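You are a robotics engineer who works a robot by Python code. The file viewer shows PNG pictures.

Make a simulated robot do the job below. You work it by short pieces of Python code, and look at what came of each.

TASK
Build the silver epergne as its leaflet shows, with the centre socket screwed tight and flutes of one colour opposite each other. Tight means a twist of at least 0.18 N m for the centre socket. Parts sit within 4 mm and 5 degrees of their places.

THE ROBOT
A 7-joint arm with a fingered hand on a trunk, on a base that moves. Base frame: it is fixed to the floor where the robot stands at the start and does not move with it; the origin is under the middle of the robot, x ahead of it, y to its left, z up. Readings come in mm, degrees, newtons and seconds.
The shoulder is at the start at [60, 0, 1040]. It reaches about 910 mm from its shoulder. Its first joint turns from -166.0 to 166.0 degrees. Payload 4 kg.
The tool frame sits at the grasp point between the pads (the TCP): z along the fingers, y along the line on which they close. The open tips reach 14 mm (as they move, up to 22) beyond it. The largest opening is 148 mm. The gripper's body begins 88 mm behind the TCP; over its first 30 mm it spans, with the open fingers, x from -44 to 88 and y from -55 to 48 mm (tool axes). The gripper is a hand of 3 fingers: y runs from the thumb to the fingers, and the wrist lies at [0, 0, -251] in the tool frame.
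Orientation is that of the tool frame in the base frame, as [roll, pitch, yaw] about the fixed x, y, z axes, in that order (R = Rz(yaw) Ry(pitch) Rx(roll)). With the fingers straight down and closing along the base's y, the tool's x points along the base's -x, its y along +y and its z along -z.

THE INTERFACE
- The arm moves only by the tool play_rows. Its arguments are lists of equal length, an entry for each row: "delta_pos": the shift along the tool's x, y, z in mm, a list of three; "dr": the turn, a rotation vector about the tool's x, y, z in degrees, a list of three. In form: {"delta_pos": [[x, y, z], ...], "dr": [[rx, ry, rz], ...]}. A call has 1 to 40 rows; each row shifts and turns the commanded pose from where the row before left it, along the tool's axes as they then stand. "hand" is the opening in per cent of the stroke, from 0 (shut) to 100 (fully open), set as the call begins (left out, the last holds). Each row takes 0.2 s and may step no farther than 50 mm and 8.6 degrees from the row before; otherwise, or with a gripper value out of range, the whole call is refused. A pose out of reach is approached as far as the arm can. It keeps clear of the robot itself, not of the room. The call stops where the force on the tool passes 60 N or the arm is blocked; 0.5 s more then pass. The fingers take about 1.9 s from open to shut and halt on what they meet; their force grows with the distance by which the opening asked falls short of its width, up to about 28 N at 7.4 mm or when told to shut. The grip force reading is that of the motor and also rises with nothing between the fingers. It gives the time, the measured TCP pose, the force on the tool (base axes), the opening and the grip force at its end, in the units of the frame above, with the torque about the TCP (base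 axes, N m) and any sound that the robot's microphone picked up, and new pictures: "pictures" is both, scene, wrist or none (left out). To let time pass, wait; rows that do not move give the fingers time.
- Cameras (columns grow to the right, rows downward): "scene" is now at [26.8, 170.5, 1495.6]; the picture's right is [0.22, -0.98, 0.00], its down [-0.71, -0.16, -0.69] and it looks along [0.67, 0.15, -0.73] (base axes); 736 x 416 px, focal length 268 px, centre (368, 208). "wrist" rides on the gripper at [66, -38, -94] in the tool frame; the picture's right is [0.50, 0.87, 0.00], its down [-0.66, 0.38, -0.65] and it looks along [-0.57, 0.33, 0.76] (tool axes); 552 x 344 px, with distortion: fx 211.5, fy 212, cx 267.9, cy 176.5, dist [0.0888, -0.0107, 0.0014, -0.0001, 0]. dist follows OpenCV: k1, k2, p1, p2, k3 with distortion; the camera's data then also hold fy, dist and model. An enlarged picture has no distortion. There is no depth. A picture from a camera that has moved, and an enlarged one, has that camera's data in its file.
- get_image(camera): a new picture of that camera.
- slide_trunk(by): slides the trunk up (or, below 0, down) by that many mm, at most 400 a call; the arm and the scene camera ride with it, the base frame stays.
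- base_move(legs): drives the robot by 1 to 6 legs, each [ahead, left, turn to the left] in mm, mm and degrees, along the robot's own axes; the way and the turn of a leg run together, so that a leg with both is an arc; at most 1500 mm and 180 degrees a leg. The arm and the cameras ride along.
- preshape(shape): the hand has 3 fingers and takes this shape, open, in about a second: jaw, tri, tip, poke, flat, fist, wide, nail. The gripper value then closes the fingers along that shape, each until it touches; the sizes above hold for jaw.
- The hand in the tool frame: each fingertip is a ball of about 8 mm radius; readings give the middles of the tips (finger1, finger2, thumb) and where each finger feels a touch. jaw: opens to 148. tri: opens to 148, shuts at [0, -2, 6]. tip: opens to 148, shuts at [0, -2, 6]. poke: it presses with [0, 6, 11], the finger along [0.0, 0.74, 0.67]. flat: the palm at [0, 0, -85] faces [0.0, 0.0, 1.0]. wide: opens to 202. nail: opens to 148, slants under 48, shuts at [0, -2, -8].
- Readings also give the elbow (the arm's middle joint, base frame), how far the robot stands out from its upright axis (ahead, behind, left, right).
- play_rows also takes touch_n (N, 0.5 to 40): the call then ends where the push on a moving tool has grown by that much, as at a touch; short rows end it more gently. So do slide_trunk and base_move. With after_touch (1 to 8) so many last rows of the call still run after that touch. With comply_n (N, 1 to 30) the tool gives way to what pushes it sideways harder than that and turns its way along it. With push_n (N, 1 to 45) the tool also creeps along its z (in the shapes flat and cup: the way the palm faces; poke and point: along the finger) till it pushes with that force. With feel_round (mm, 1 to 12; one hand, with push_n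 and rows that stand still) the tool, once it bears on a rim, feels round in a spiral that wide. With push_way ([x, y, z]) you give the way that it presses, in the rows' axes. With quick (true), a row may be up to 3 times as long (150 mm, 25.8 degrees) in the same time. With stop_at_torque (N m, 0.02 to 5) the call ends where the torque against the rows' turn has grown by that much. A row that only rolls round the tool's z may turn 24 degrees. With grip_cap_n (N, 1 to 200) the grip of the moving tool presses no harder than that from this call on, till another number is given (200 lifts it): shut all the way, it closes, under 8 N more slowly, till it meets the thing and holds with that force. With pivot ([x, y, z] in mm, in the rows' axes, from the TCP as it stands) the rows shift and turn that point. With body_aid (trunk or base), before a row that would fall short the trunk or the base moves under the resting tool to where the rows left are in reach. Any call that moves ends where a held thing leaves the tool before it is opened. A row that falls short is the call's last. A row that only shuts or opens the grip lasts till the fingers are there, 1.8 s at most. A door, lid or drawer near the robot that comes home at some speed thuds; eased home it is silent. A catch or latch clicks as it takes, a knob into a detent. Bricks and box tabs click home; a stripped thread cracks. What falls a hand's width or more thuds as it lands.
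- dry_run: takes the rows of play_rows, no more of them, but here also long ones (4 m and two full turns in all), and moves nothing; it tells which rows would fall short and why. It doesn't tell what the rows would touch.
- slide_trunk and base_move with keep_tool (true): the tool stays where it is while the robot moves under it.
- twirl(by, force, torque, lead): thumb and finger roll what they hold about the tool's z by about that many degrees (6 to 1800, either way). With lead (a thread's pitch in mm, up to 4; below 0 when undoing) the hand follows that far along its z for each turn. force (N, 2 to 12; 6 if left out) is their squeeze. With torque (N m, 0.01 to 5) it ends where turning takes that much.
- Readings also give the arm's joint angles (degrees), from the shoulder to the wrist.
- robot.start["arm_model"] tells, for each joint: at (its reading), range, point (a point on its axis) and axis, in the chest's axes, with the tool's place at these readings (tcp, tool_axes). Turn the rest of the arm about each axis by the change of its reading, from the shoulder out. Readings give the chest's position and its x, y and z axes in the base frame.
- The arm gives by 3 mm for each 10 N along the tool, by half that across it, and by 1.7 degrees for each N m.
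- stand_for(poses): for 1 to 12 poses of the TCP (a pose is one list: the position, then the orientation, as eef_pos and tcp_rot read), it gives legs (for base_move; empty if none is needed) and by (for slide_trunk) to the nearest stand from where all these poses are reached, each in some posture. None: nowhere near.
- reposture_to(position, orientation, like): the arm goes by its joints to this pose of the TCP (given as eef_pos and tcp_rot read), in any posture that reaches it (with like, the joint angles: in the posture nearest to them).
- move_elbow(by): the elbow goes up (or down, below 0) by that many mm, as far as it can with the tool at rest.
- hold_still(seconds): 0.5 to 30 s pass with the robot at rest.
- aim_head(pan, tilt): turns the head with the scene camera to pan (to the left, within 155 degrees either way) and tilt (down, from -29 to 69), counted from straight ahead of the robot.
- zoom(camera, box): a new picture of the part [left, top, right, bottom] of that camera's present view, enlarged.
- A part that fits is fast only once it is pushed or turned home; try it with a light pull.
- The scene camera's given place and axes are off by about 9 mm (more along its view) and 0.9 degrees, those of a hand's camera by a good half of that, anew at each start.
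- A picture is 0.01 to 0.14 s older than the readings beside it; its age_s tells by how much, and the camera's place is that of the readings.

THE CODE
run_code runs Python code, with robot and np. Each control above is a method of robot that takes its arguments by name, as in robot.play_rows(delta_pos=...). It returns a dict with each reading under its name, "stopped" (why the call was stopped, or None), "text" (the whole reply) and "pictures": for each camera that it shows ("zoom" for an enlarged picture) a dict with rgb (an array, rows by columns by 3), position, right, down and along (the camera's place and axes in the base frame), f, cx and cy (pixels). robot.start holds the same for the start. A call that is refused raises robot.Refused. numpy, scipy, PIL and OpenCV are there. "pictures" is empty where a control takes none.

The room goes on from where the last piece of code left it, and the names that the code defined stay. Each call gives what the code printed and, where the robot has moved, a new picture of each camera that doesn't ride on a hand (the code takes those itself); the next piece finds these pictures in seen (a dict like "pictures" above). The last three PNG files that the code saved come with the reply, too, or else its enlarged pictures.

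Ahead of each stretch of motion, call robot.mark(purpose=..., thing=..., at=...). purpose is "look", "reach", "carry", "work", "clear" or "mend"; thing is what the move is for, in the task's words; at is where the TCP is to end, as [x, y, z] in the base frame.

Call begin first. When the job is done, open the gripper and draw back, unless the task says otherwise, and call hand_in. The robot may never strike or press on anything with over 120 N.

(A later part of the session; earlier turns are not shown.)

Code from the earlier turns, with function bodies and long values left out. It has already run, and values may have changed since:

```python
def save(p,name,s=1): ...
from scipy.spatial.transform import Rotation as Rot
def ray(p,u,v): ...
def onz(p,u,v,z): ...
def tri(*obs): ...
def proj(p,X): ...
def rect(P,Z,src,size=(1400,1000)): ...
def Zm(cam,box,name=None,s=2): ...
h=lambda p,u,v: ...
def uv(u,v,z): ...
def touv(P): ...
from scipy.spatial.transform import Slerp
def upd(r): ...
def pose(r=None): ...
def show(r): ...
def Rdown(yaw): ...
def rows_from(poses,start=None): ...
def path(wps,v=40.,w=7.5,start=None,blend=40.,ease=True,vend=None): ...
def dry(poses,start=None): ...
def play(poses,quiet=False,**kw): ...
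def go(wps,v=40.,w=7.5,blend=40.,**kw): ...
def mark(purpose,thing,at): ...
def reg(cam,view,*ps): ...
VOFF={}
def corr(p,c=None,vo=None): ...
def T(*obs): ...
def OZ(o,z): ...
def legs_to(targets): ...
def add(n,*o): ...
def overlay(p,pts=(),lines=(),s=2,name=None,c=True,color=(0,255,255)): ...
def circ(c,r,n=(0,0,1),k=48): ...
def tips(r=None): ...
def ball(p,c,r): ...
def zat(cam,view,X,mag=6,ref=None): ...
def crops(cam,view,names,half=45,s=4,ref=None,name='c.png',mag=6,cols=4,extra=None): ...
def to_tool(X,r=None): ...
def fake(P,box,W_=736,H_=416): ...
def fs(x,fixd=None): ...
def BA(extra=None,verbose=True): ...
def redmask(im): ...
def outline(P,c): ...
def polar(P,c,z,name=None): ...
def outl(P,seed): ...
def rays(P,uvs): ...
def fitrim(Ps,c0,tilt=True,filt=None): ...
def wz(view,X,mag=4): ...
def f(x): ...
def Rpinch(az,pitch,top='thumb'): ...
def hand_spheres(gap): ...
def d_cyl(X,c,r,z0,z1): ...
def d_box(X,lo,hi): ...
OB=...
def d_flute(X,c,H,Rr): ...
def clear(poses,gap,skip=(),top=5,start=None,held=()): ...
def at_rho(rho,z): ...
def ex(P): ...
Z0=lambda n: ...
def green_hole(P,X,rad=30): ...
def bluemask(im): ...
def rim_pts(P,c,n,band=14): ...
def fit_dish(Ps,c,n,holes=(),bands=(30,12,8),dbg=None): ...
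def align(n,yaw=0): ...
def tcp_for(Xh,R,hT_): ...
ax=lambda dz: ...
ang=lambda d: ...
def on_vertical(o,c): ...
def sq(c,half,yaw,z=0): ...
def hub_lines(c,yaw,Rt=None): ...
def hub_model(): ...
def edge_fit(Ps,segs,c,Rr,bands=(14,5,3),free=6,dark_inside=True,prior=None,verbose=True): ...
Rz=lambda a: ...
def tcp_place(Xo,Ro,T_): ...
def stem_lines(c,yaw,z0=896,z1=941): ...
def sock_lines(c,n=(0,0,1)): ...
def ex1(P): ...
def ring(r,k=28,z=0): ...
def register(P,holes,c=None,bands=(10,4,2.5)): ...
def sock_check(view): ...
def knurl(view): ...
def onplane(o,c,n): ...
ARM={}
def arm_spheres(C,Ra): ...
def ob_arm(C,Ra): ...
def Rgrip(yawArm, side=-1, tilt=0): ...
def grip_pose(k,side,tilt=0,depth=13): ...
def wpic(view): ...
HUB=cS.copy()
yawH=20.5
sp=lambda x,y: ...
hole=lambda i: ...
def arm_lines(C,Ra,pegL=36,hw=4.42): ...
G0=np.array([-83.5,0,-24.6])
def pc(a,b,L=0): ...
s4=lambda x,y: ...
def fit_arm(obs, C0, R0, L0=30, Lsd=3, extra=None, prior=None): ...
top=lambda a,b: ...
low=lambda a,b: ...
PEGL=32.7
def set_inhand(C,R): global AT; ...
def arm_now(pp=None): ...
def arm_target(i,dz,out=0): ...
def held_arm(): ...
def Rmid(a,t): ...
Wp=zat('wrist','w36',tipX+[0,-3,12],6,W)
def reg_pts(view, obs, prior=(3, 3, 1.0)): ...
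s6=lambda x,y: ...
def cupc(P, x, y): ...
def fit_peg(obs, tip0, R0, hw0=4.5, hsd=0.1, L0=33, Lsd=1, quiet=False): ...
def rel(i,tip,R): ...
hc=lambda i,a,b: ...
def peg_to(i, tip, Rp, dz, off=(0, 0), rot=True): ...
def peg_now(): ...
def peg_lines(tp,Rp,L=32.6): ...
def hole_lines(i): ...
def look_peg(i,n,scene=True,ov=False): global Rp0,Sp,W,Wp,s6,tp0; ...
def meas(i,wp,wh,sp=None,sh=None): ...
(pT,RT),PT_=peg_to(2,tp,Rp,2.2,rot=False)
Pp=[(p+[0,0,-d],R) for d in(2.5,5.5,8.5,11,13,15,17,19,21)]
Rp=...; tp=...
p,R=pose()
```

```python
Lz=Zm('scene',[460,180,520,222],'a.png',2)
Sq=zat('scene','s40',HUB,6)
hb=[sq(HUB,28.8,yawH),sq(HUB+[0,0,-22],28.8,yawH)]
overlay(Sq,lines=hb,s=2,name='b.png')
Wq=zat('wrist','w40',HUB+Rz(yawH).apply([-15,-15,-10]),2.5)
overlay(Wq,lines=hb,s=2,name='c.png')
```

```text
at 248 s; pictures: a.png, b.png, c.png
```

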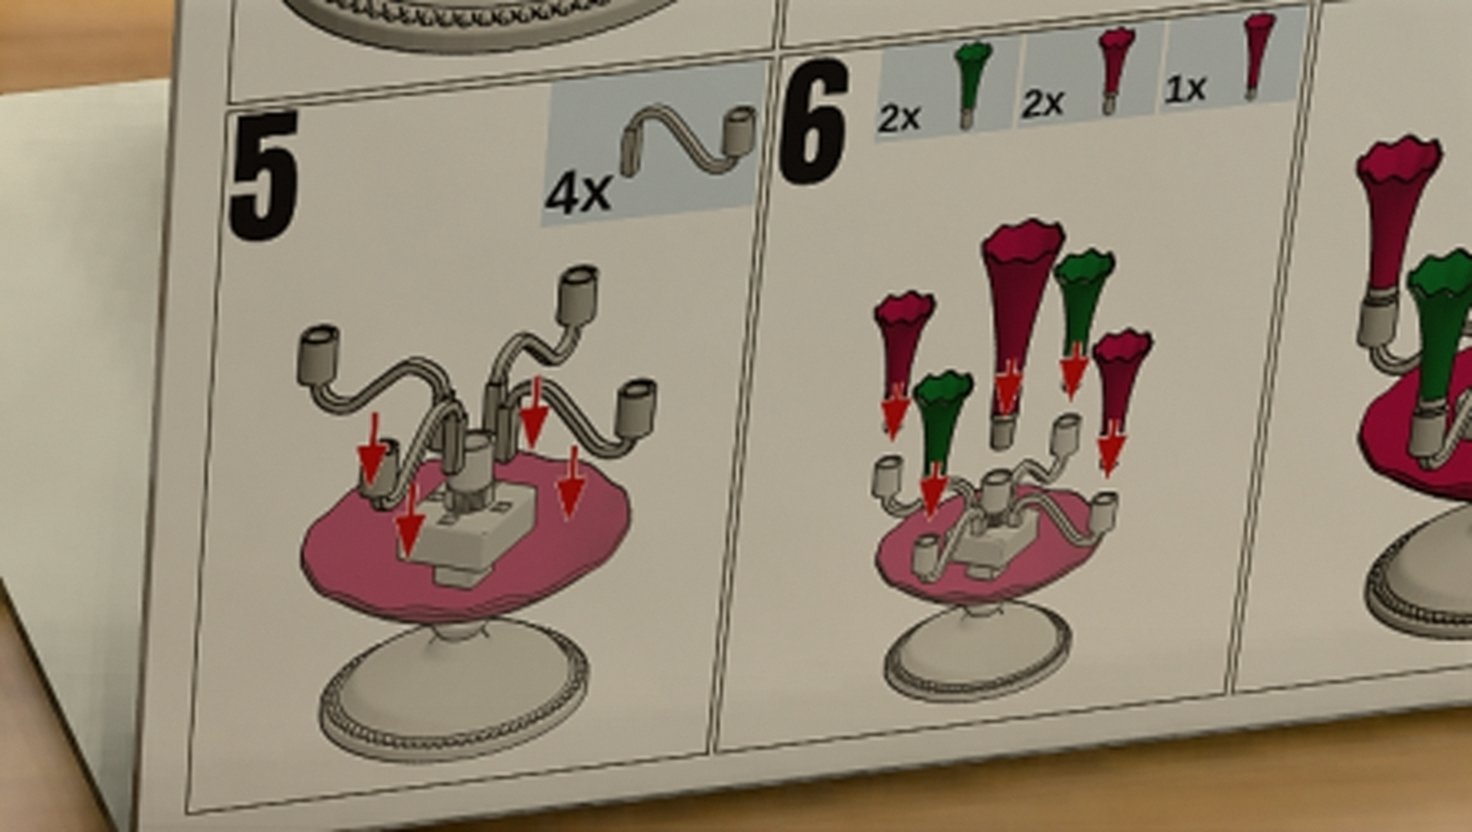

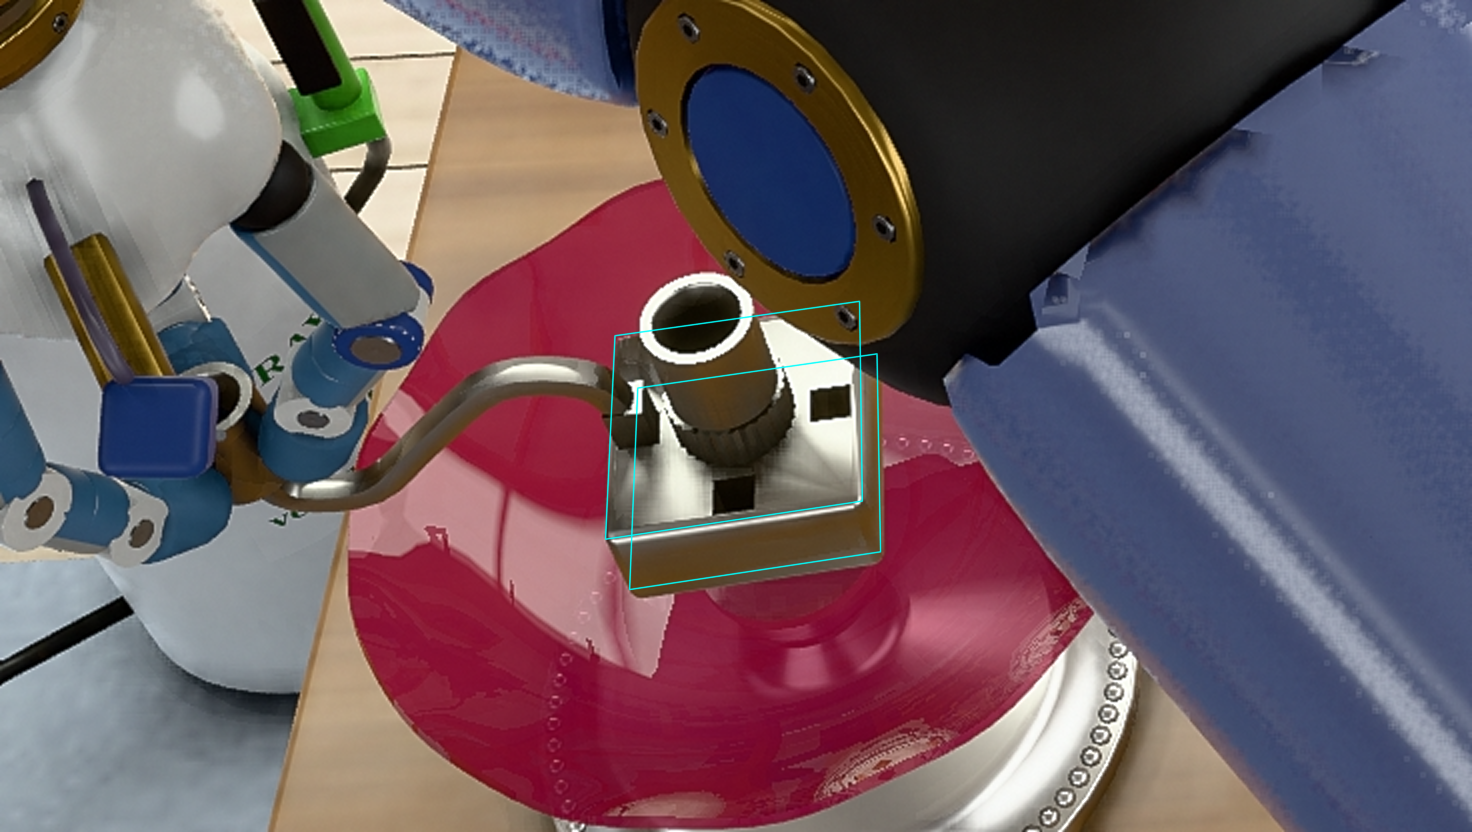

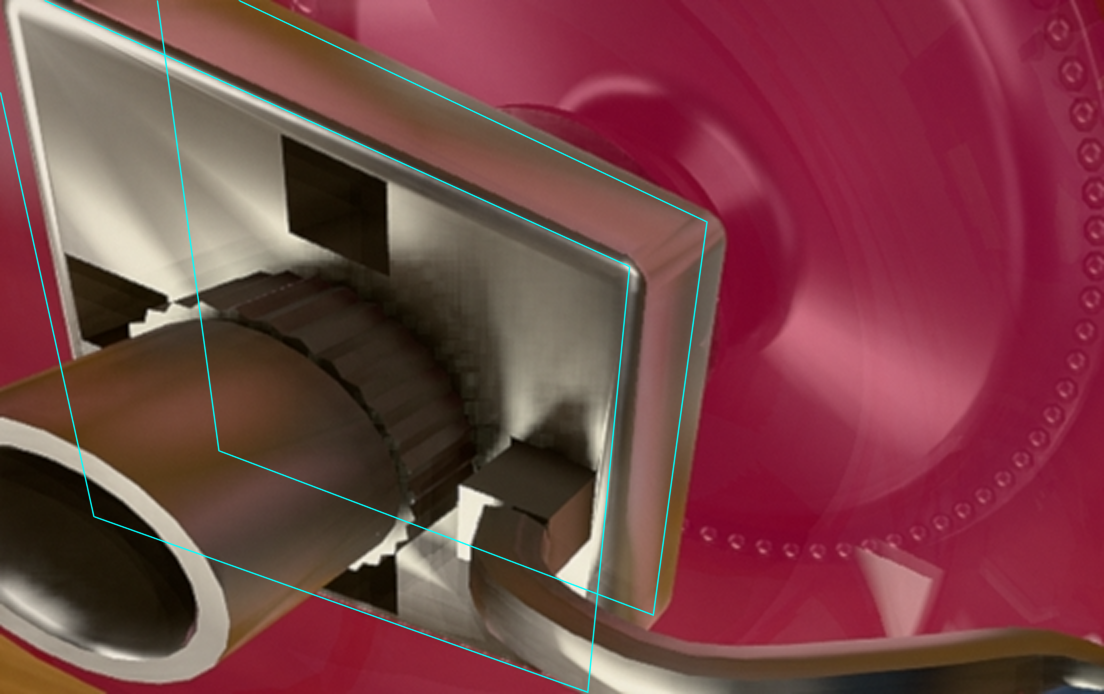

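```python
def placed(i,droop=1.5):
    Ro=Rz(yawH+90*i)*Rot.from_euler('y',droop,degrees=True); return hole(i)+[0,0,13]-Ro.apply(G0),Ro
OB['armP2']=ob_arm(*placed(2))
Sr=zat('scene','s41',ARM[2][0]+Rz(14).apply([-30,0,0]),6)
lean=lambda k:Rz(ARM[k][1])*Rot.from_euler('y',3.8,degrees=True)
overlay(Sr,lines=sum([arm_lines(ARM[k][0],lean(k),16) for k in(1,2,3)],[]),s=2,name='a.png')
p0,R0=pose(); pG,RG=grip_pose(3,-1,0)
sl=Slerp([0,1],Rot.concatenate([R0,RG]))
wps=[(p0+[0,0,75],R0),(uv(800,200,1065),sl(.7)),(pG+[0,0,120]+uv(-20,-20,0),RG),(pG+[0,0,45],RG),(pG,RG)]
Pp=path(wps,v=45,w=8,blend=40); print(len(Pp),dry(Pp)); clear(Pp,37,top=8)
```

```text
20 every row is in reach
fingertips at the last pose, as now bent (base frame): [[918.0, 546.0, 872.0], [936.0, 565.0, 873.0], [942.0, 539.0, 873.0]]
clear [((3.9, 'f1', 20), 'arm3'), ((6.6, 'th', 1), 'armP2'), ((8.1, 'f2', 20), 'arm2'), ((18.1, 'palm', 20), 'leaflet'), ((36.9, 'f1', 20), 'trayfloor'), ((39.9, 'th', 1), 'sock'), ((40.1, 'f1', 20), 'rackA'), ((40.5, 'th', 20), 'trayF')]
at 248 s; pictures: scene, a.png
```

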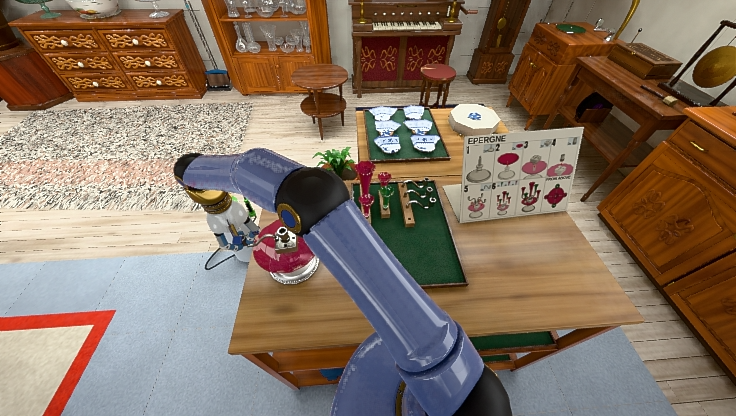

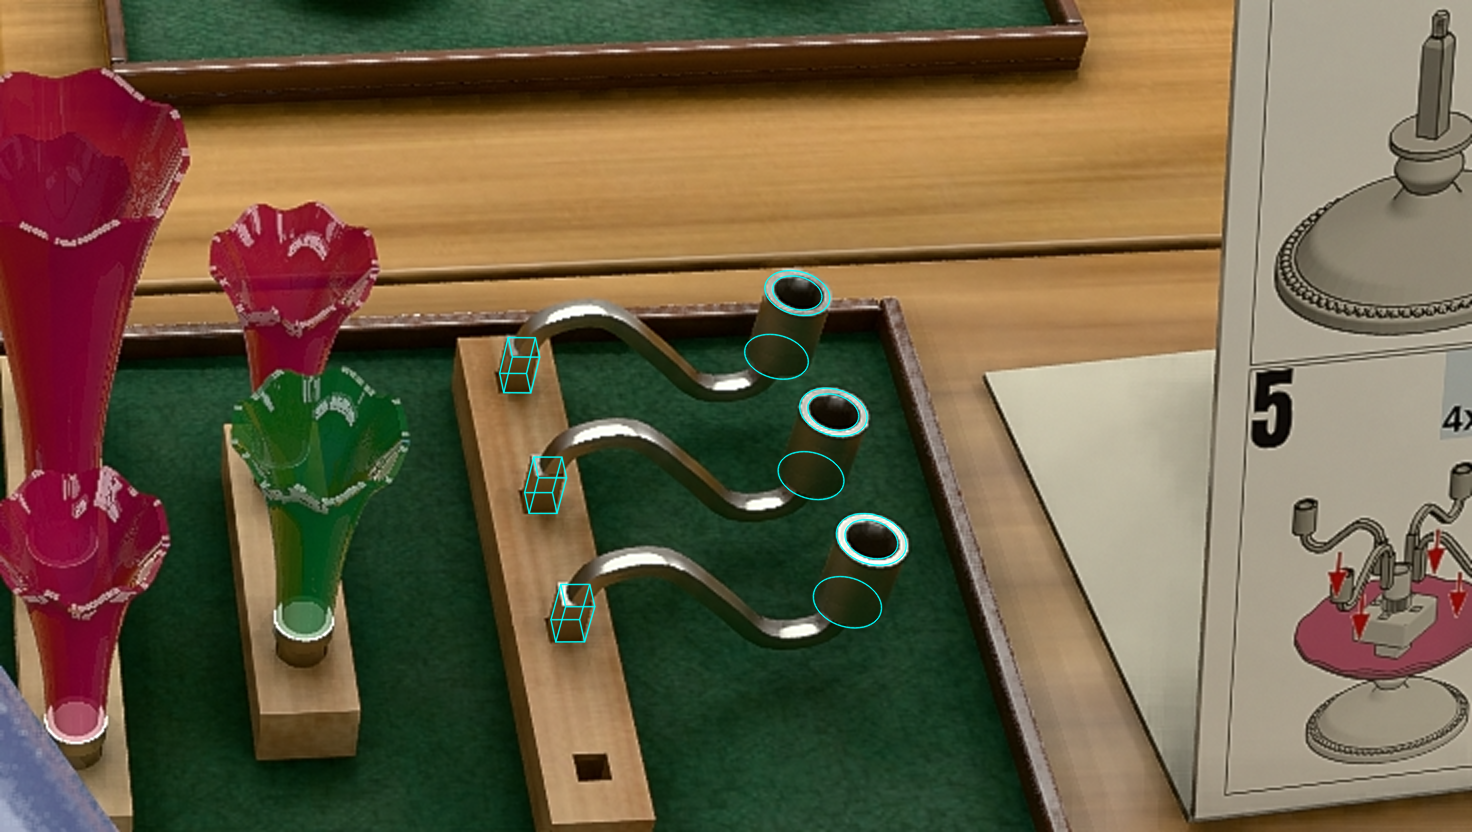

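```python
mark('clear','arm',p0+[0,0,60])
r=upd(robot.play_rows(**Z0(2),hand=25)); print(r['finger_gap'],r['wrist_force'])
p0,R0=pose()
wps=[(p0+[0,0,80],R0),(uv(800,200,1065),sl(.7)),(pG+[0,0,120]+uv(-20,-20,0),RG),(pG+[0,0,60],RG),(pG+[0,0,28],RG)]
Pp=path(wps,v=45,w=8,blend=35)
mark('reach','arm',pG)
r=play(Pp)
W=wpic('w42'); Wz=zat('wrist','w42',ARM[3][0]+Rz(14).apply([-35,0,-10]),1.8,W)
overlay(Wz,lines=sum([arm_lines(ARM[k][0],lean(k),16) for k in(2,3)],[]),s=2,name='a.png')
Sh=zat('scene','s42',HUB+Rz(yawH).apply([-30,0,0]),6); overlay(Sh,lines=arm_lines(*placed(2),13)+hub_lines(HUB,yawH),s=2,name='b.png')
```

```text
36.3 [-0.1, 0.2, -0.4]
t 253.6 stop None pos [932.4 549.  904.6] uv [1032.   325.2  904.6] rot [-179.8, -0.3, -136.0] F [-0.1, -0.4, 0.1] M [0.02, 0.02, 0.01] gap 36.3 gf 0.1
    fingertips: [[23.2, 13.8, 5.9], [-22.4, 12.3, 5.0], [-0.2, -26.3, 6.2]]
    joint angles: [14.2, 59.5, 1.1, 59.0, -0.9, 61.8, -42.9]
    joints allow a turn about the tool's z of: [240.0, -150.0]
    stops so far: 1
at 254 s; pictures: scene, a.png, b.png
```

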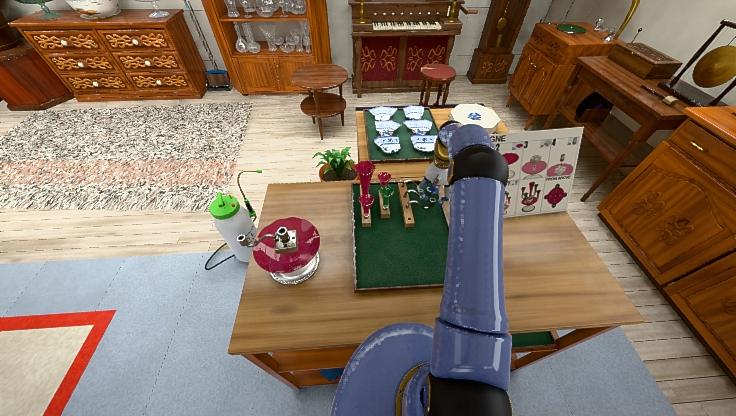

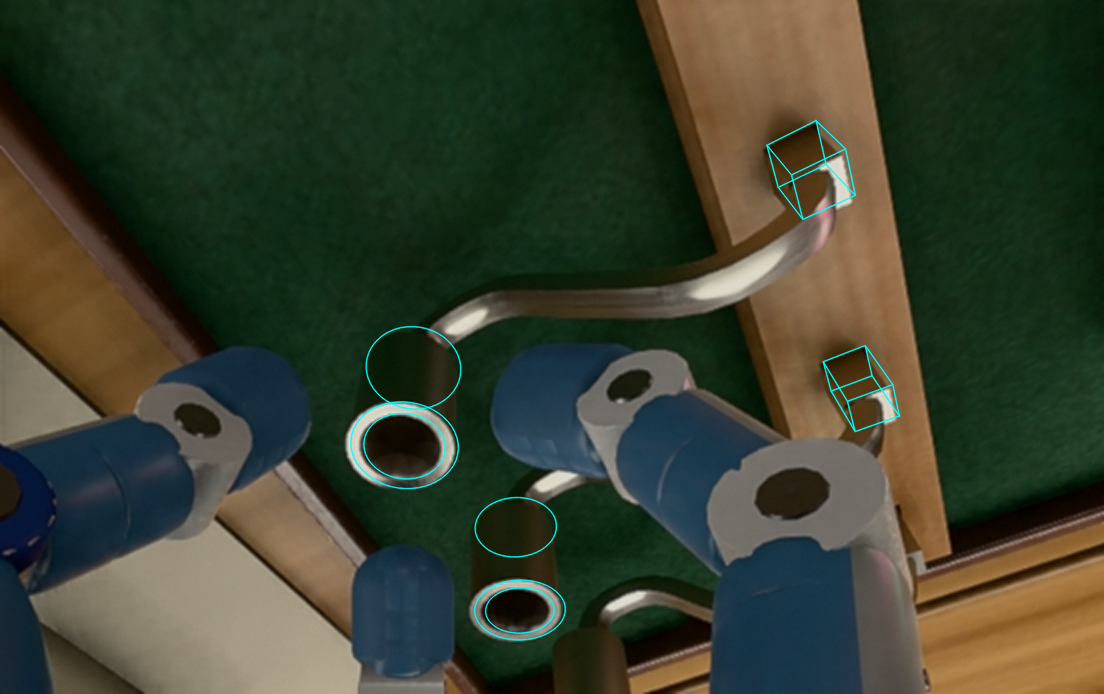

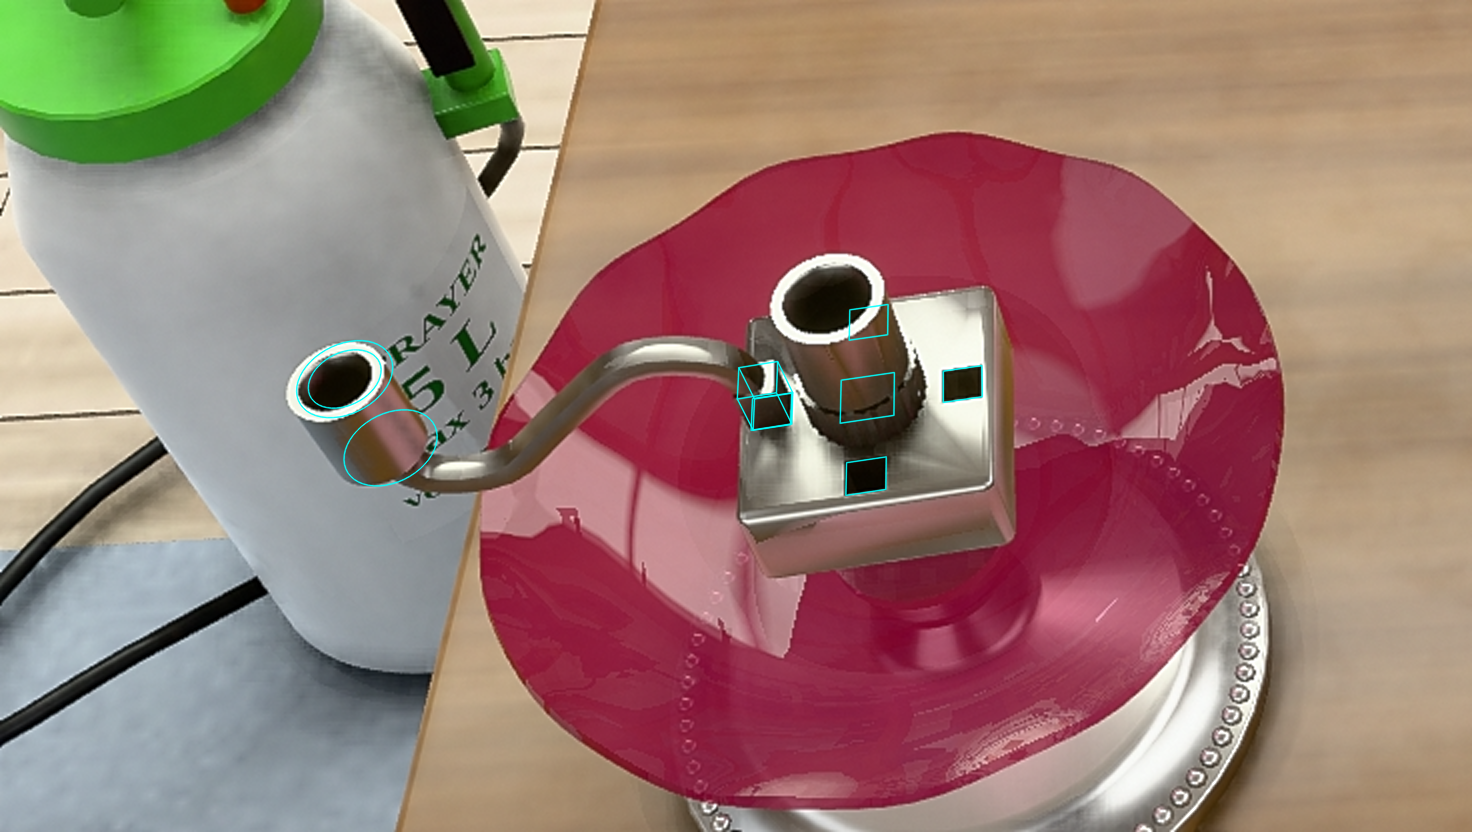

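```python
r=play(path([(pG,RG)],v=6),touch_n=4,quiet=True); print(r['stopped'],pose()[0]-pG)
if not r['stopped']:
    r=upd(robot.play_rows(**Z0(4),hand=0,grip_cap_n=18)); show(r)
W=wpic('w43'); Wz=zat('wrist','w43',ARM[3][0]+Rz(14).apply([-35,0,-10]),1.8,W)
overlay(Wz,lines=sum([arm_lines(ARM[k][0],lean(k),16) for k in(2,3)],[]),s=2,name='a.png')
```

```text
None [-0.7  1.4 -0.7]
t 256.8 stop None pos [931.3 551.2 877.2] uv [1031.4  327.6  877.2] rot [179.7, 0.1, -136.0] F [0.0, 0.2, 0.4] M [0.02, 0.0, 0.01] gap 15.1 gf 11.8
    mean force: [-0.14, 0.08, 0.25]
    fingertips: [[11.6, 7.6, 6.2], [-13.7, 8.2, 6.2], [0.5, -15.0, 4.9]]
    touch: [[8.7, 5.6, 6.2], [-10.4, 4.7, 6.3], [-1.0, -9.8, 5.0]]
    joint angles: [14.2, 61.8, 1.2, 59.6, -1.0, 58.4, -42.9]
    joints allow a turn about the tool's z of: [240.0, -150.0]
    stops so far: 1
at 257 s; pictures: scene, a.png
```

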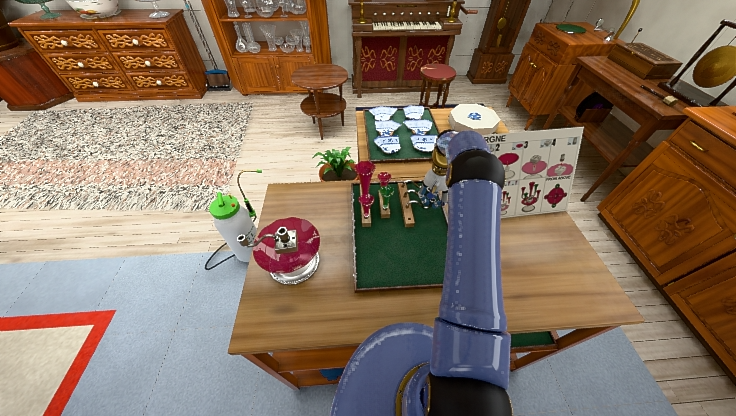

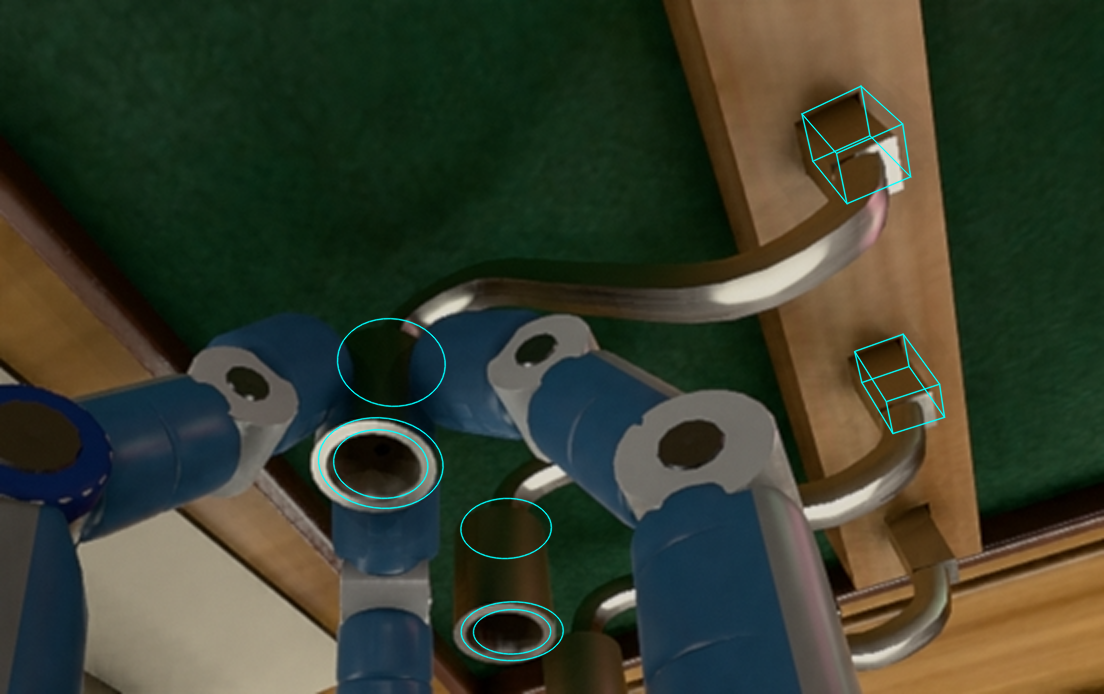

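```python
p,R=pose(); set_inhand(ARM[3][0],lean(3))
mark('carry','arm',arm_target(3,-19.5)[0])
r=play([(p+[0,0,d],R) for d in(0,2,6,12,20,29,36)])
Cc,Ra=arm_now(); tp,Rp=Cc+Ra.apply(pc(0,0,32.6)),Ra
PT_=(pose()[1].inv().apply(tp-pose()[0]),pose()[1].inv()*Rp)
look_peg(3,44,scene=False)
Wz=zat('wrist','w44',Cc+Rz(14).apply([-35,0,-10]),1.8,W); overlay(Wz,lines=arm_lines(Cc,Ra,32.6),s=2,name='b.png')
```

```text
in hand [ 0.3 -1.5 -7.7]
t 258.7 stop None pos [932.6 548.8 914.1] uv [1032.2  324.9  914.1] rot [179.7, 0.2, -136.0] F [0.8, -0.4, -0.6] M [0.01, -0.04, 0.02] gap 15.4 gf 18.2
    fingertips: [[11.6, 7.6, 6.2], [-13.7, 8.2, 6.2], [0.5, -15.0, 4.9]]
    touch: [[7.3, 4.6, 6.0], [-9.9, 5.3, 6.2], [-1.0, -10.7, 5.2]]
    joint angles: [14.3, 58.4, 1.2, 59.5, -1.0, 61.8, -42.9]
    joints allow a turn about the tool's z of: [240.0, -150.0]
    stops so far: 1
pred W [((-1, 1, 0), [782, 519]), ((1, 1, 0), [601, 595]), ((1, -1, 0), [572, 453]), ((-1, -1, 0), [760, 368]), ((-1, 1, 1), [565, 305]), ((1, 1, 1), [419, 374]), ((1, -1, 1), [388, 248]), ((-1, -1, 1), [539, 173])]
hole W [((-1, 1), [-4921, 5270]), ((1, 1), [-4711, 5223]), ((1, -1), [-4721, 5192]), ((-1, -1), [-4927, 5237])]
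at 259 s; pictures: scene, a.png, b.png
```

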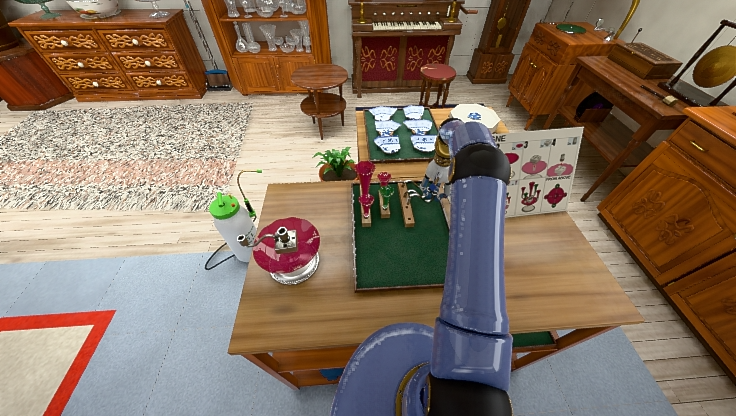

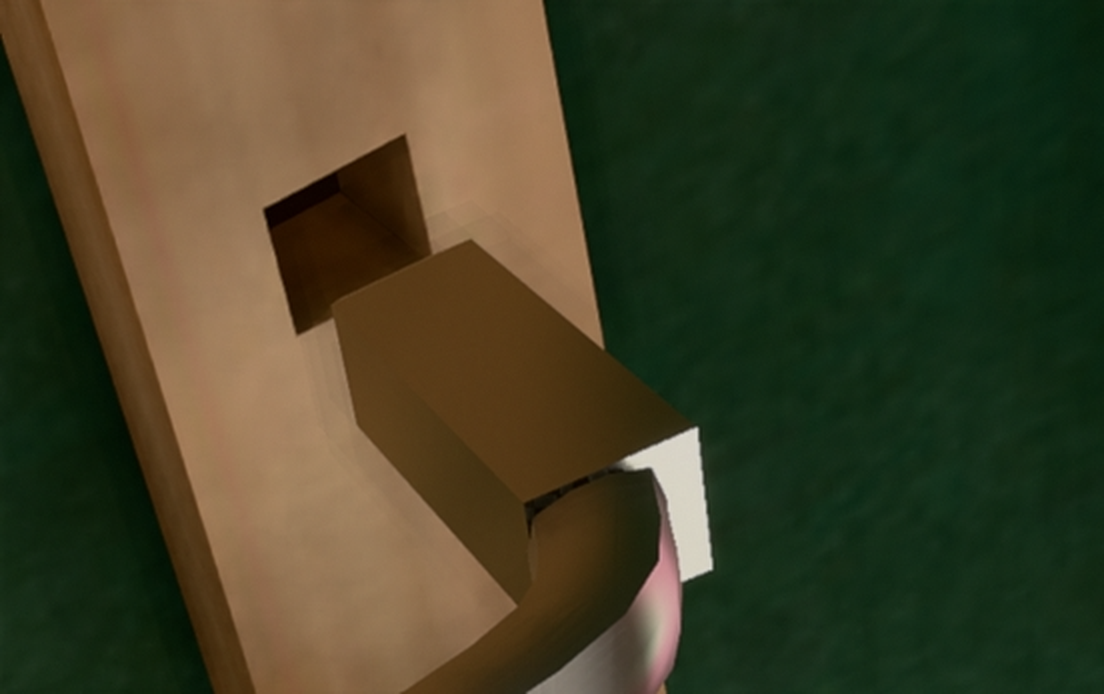

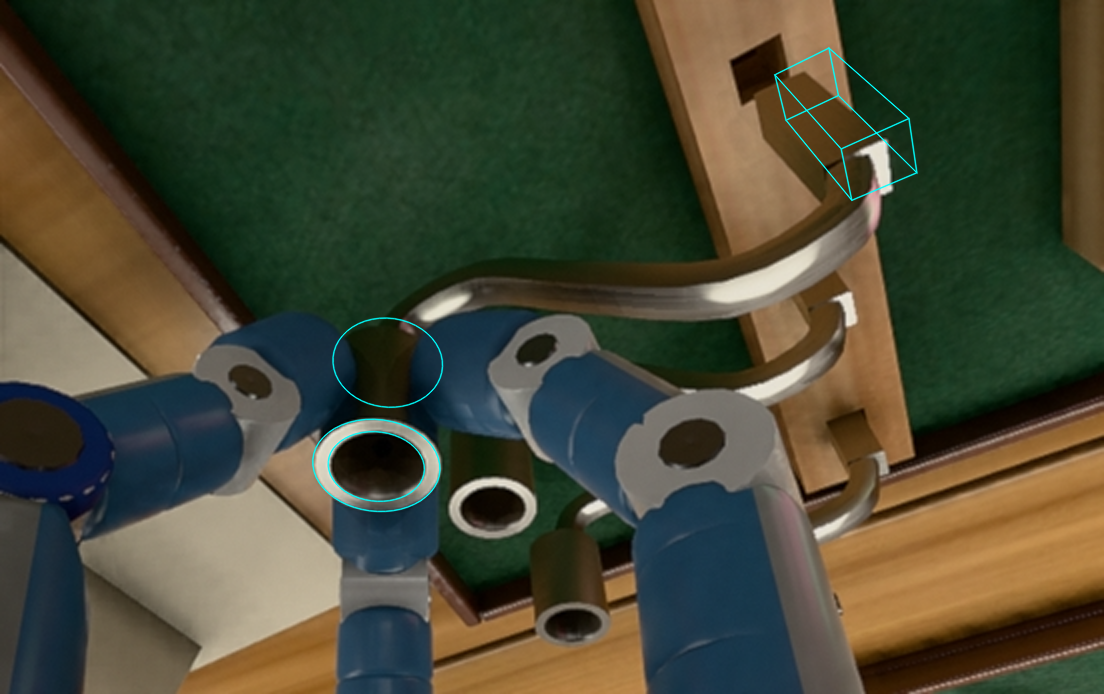

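```python
def meas_free(wp):
    global PT_,AT
    tp,Rp=fit_peg([(*h(Wp,*px),1.,*k) for k,px in wp.items()],tp0,Rp0,4.44,.005,32.6,.1)
    p,R=pose(); PT_=(R.inv().apply(tp-p),R.inv()*Rp); print('peg end',touv(tp).round(1),'rpy',Rp.as_euler('xyz',degrees=True).round(2),'TCP in arm frame',Rp.inv().apply(p-tp).round(1))
    set_inhand(tp-Rp.apply(pc(0,0,PEGL)),Rp); return tp,Rp
tp,Rp=meas_free({(-1,1,0):(713,569),(1,-1,0):(526,503),(-1,-1,0):(698,426),(1,1,1):(358,424),(1,-1,1):(333,306),(-1,-1,1):(474,240)})
OB.pop('arm3',None)
pT,RT=arm_target(3,12,3); p0,R0=pose(); sl=Slerp([0,1],Rot.concatenate([R0,RT])); print(touv(pT),RT.as_euler('xyz',degrees=True))
wps=[(p0+[0,0,45]+uv(0,-25,0),R0),(uv(930,160,1020),sl(.35)),(uv(700,50,1045),sl(.85)),(pT+[0,0,38]+Rz(yawH+270).apply([10,0,0]),RT),(pT,RT)]
Pp=path(wps,v=42,w=8.0,blend=35); print(len(Pp),dry(Pp)); clear(Pp,17,held=held_arm(),top=8)
```

```text
hw 4.44 L 32.6 sd [0.35, 0.41, 0.95, 0.27, 0.26, 0.47, 0.0, 0.1]
res [0.1, -0.3, -0.2, -0.5, 0.2, 0.8, 0.2, 0.6, 0.2, -0.4, -0.5, -0.2]
peg end [948.3 326.6 864.2] rpy [-0.8  0.9 11.6] TCP in arm frame [83.  -0.3 51.3]
in hand [-0.7  0.  -6. ]
[ 573.6   31.5 1012.2] [179.5   1.4 142.9]
18 every row is in reach
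fingertips at the last pose, as now bent (base frame): [[545.0, 174.0, 1006.0], [567.0, 159.0, 1007.0], [542.0, 149.0, 1007.0]]
clear [((4.8, 'peg', 18), 'sock'), ((10.5, 'peg', 18), 'hub'), ((11.6, 'peg', 18), 'stem'), ((18.9, 'peg', 1), 'rackA'), ((19.7, 'peg', 18), 'armP2'), ((24.9, 'palm', 1), 'leaflet'), ((32.4, 'peg', 18), 'dish'), ((36.5, 'f2', 1), 'arm2')]
at 259 s; pictures: scene
```

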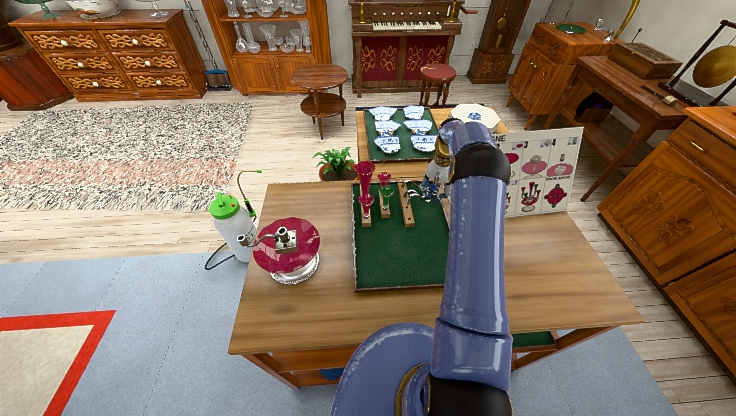

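```python
pT,RT=arm_target(3,9,2.5)
wps=[(p0+[0,0,45]+uv(0,-25,0),R0),(uv(930,160,1020),sl(.35)),(uv(700,50,1045),sl(.85)),(pT+[0,0,38]+Rz(yawH+270).apply([12,0,0]),RT),(pT,RT)]
r=play(path(wps,v=42,w=8.0,blend=35))
look_peg(3,45)
```

```text
t 262.8 stop None pos [ 549.1  160.1 1008.9] uv [ 571.    32.5 1008.9] rot [179.6, 1.7, 142.8] F [-0.8, -0.4, 0.2] M [0.0, -0.02, -0.02] gap 15.9 gf 18.2
    fingertips: [[11.8, 7.3, 4.6], [-13.7, 8.2, 6.2], [-0.2, -14.7, 4.7]]
    touch: [[6.8, 6.3, 4.8], [-9.8, 5.5, 5.7], [-0.6, -9.2, 5.0]]
    joint angles: [-43.7, 25.2, 3.2, 102.5, -1.9, 54.0, 99.1]
    joints allow a turn about the tool's z of: [120.0, -320.0]
    stops so far: 1
pred W [((-1, 1, 0), [793, 506]), ((1, 1, 0), [626, 574]), ((1, -1, 0), [605, 439]), ((-1, -1, 0), [779, 364]), ((-1, 1, 1), [569, 303]), ((1, 1, 1), [433, 364]), ((1, -1, 1), [409, 243]), ((-1, -1, 1), [549, 177])]
hole W [((-1, 1), [563, 277]), ((1, 1), [424, 340]), ((1, -1), [399, 216]), ((-1, -1), [542, 149])]
pred S [((-1, 1, 0), [401, 143]), ((1, 1, 0), [398, 242]), ((1, -1, 0), [274, 259]), ((-1, -1, 0), [278, 161]), ((-1, 1, 1), [501, 388]), ((1, 1, 1), [499, 485]), ((1, -1, 1), [380, 502]), ((-1, -1, 1), [382, 405])]
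hole S [((-1, 1), [558, 418]), ((1, 1), [557, 521]), ((1, -1), [431, 540]), ((-1, -1), [433, 437])]
at 263 s; pictures: scene, a.png, b.png
```

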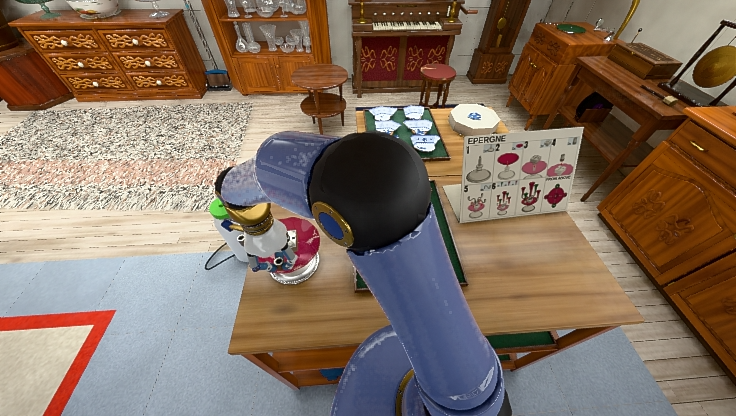

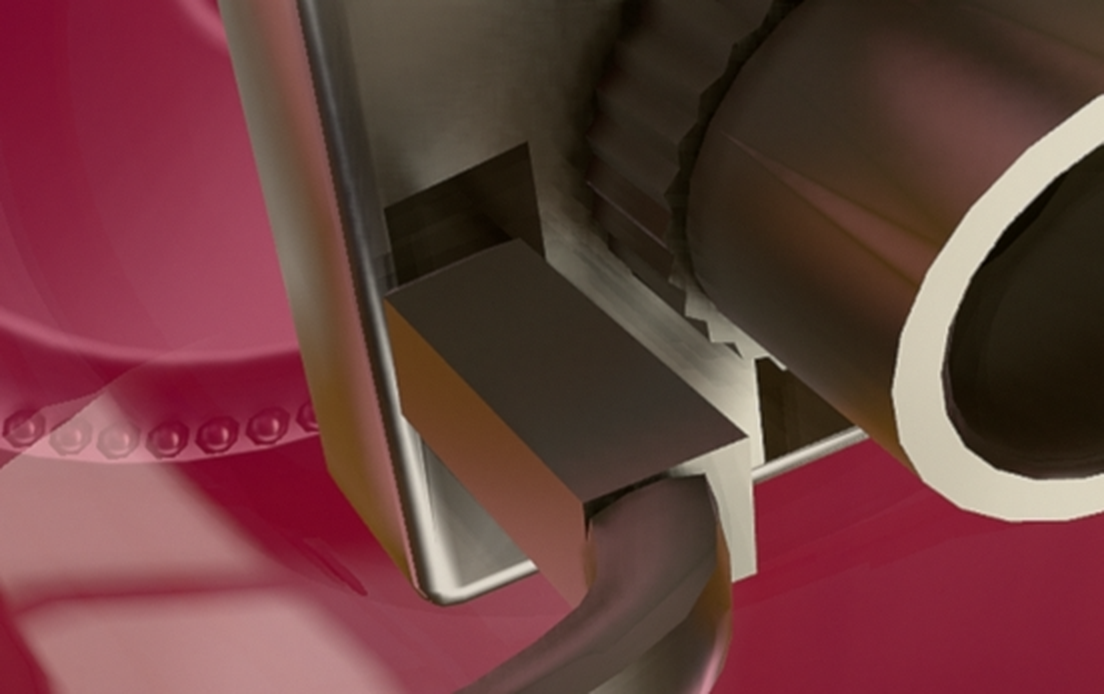

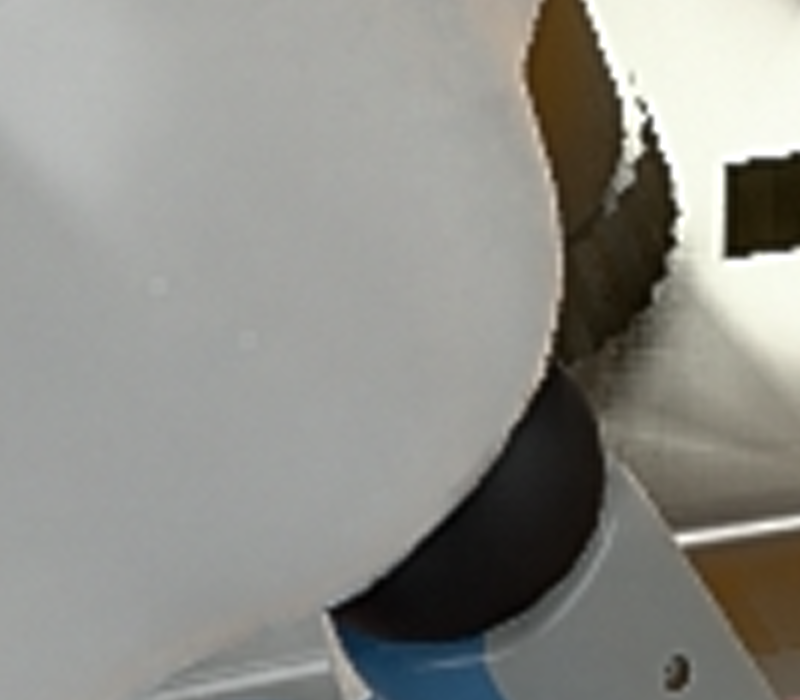

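```python
Wh=zat('wrist','w45',HUB,2,W)
tp,Rp=meas(3,{(-1,1,0):(757,573),(1,-1,0):(583,504),(-1,-1,0):(749,437),(1,1,1):(402,414),(1,-1,1):(384,298),(-1,-1,1):(520,238)},{(1,-1):(383,209),(-1,-1):(528,141)})
print('TCP in arm frame',Rp.inv().apply(pose()[0]+VOFF['w45'][:3]-tp).round(1))
overlay(Wh,lines=sum([hole_lines(i) for i in range(4)],[])+[circ(HUB+[0,0,39.4],12.5)]+arm_lines(tp-Rp.apply(pc(0,0,32.6)),Rp,32.6),s=2,name='a.png')
Wc=zat('wrist','w45',tp-Rp.apply(pc(0,0,32.6)),6,W); overlay(Wc,lines=arm_lines(tp-Rp.apply(pc(0,0,32.6)),Rp,32.6),s=2,name='b.png')
```

```text
w45 off uv [ 0.9  1.  -0. ] res [ 0.5 -0.1 -0.5  0. ]
hw 4.44 L 32.61 sd [0.43, 0.43, 1.05, 0.33, 0.29, 0.48, 0.01, 0.2]
res [-0.2, -0.3, -0.2, 0.1, 0.4, 0.2, 0.2, 0.2, -0.2, -0.3, -0.0, 0.1]
tip in hole frame [3.22, 2.36, 7.04] rpy [-1.08, -1.38, -2.21]
TCP in arm frame [82.1 -1.9 51. ]
at 263 s; pictures: a.png, b.png
```

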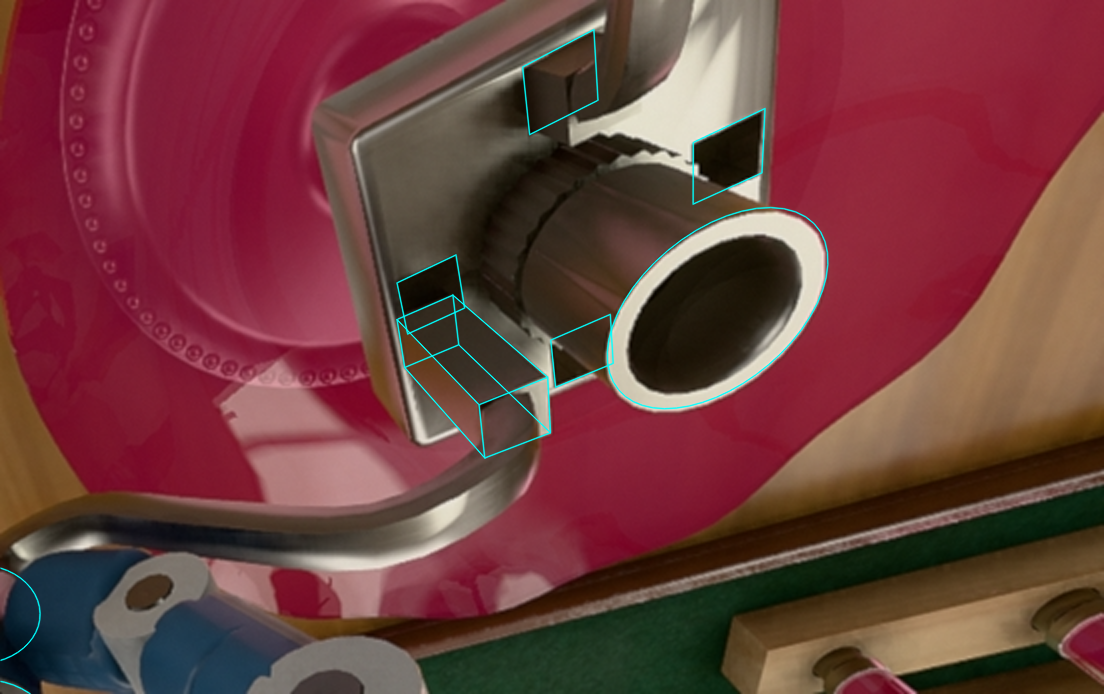

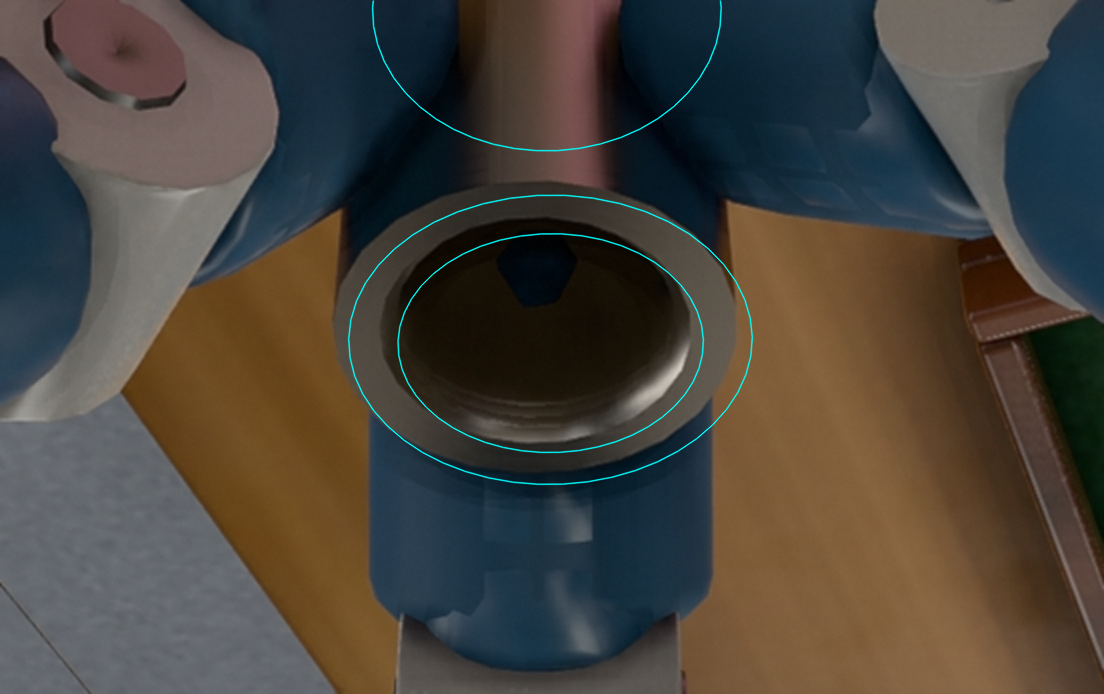

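```python
def step_to(i,tp,Rp,dz,rot=True):
    # relative move that takes the measured peg to dz over hole i (view offset cancels)
    global PT_
    vo=VOFF.get(Wp['view'],np.zeros(6))[:3]; p,R=pose()
    PT_=(R.inv().apply(tp-vo-p),R.inv()*Rp); Ro=Rz(yawH+90*i) if rot else Rp
    return tcp_place(hole(i)+[0,0,dz]-vo,Ro,PT_)
pT,RT=step_to(3,tp,Rp,3.0)
r=play([((pose()[0]+pT)/2+[0,0,1],Slerp([0,1],Rot.concatenate([pose()[1],RT]))(.6)),(pT,RT)])
print(pT.round(1)); look_peg(3,46,scene=False)
```

```text
t 263.6 stop None pos [ 549.6  161.9 1002.5] uv [ 571.9   34.1 1002.5] rot [177.7, 1.0, 145.0] F [0.3, 0.2, -0.6] M [-0.02, 0.0, 0.01] gap 15.9 gf 17.9
    fingertips: [[11.8, 7.3, 4.6], [-13.7, 8.2, 6.2], [-0.2, -14.7, 4.7]]
    touch: [[6.6, 5.4, 5.1], [-10.2, 5.2, 5.8], [-1.4, -9.1, 4.7]]
    joint angles: [-44.8, 25.7, 2.9, 103.1, -4.1, 52.6, 99.1]
    joints allow a turn about the tool's z of: [120.0, -320.0]
    stops so far: 1
[ 548.3  161.8 1002.9]
pred W [((-1, 1, 0), [783, 512]), ((1, 1, 0), [623, 574]), ((1, -1, 0), [609, 444]), ((-1, -1, 0), [776, 377]), ((-1, 1, 1), [563, 301]), ((1, 1, 1), [431, 357]), ((1, -1, 1), [412, 240]), ((-1, -1, 1), [548, 180])]
hole W [((-1, 1), [564, 276]), ((1, 1), [426, 335]), ((1, -1), [405, 211]), ((-1, -1), [549, 147])]
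at 264 s; pictures: scene, a.png
```

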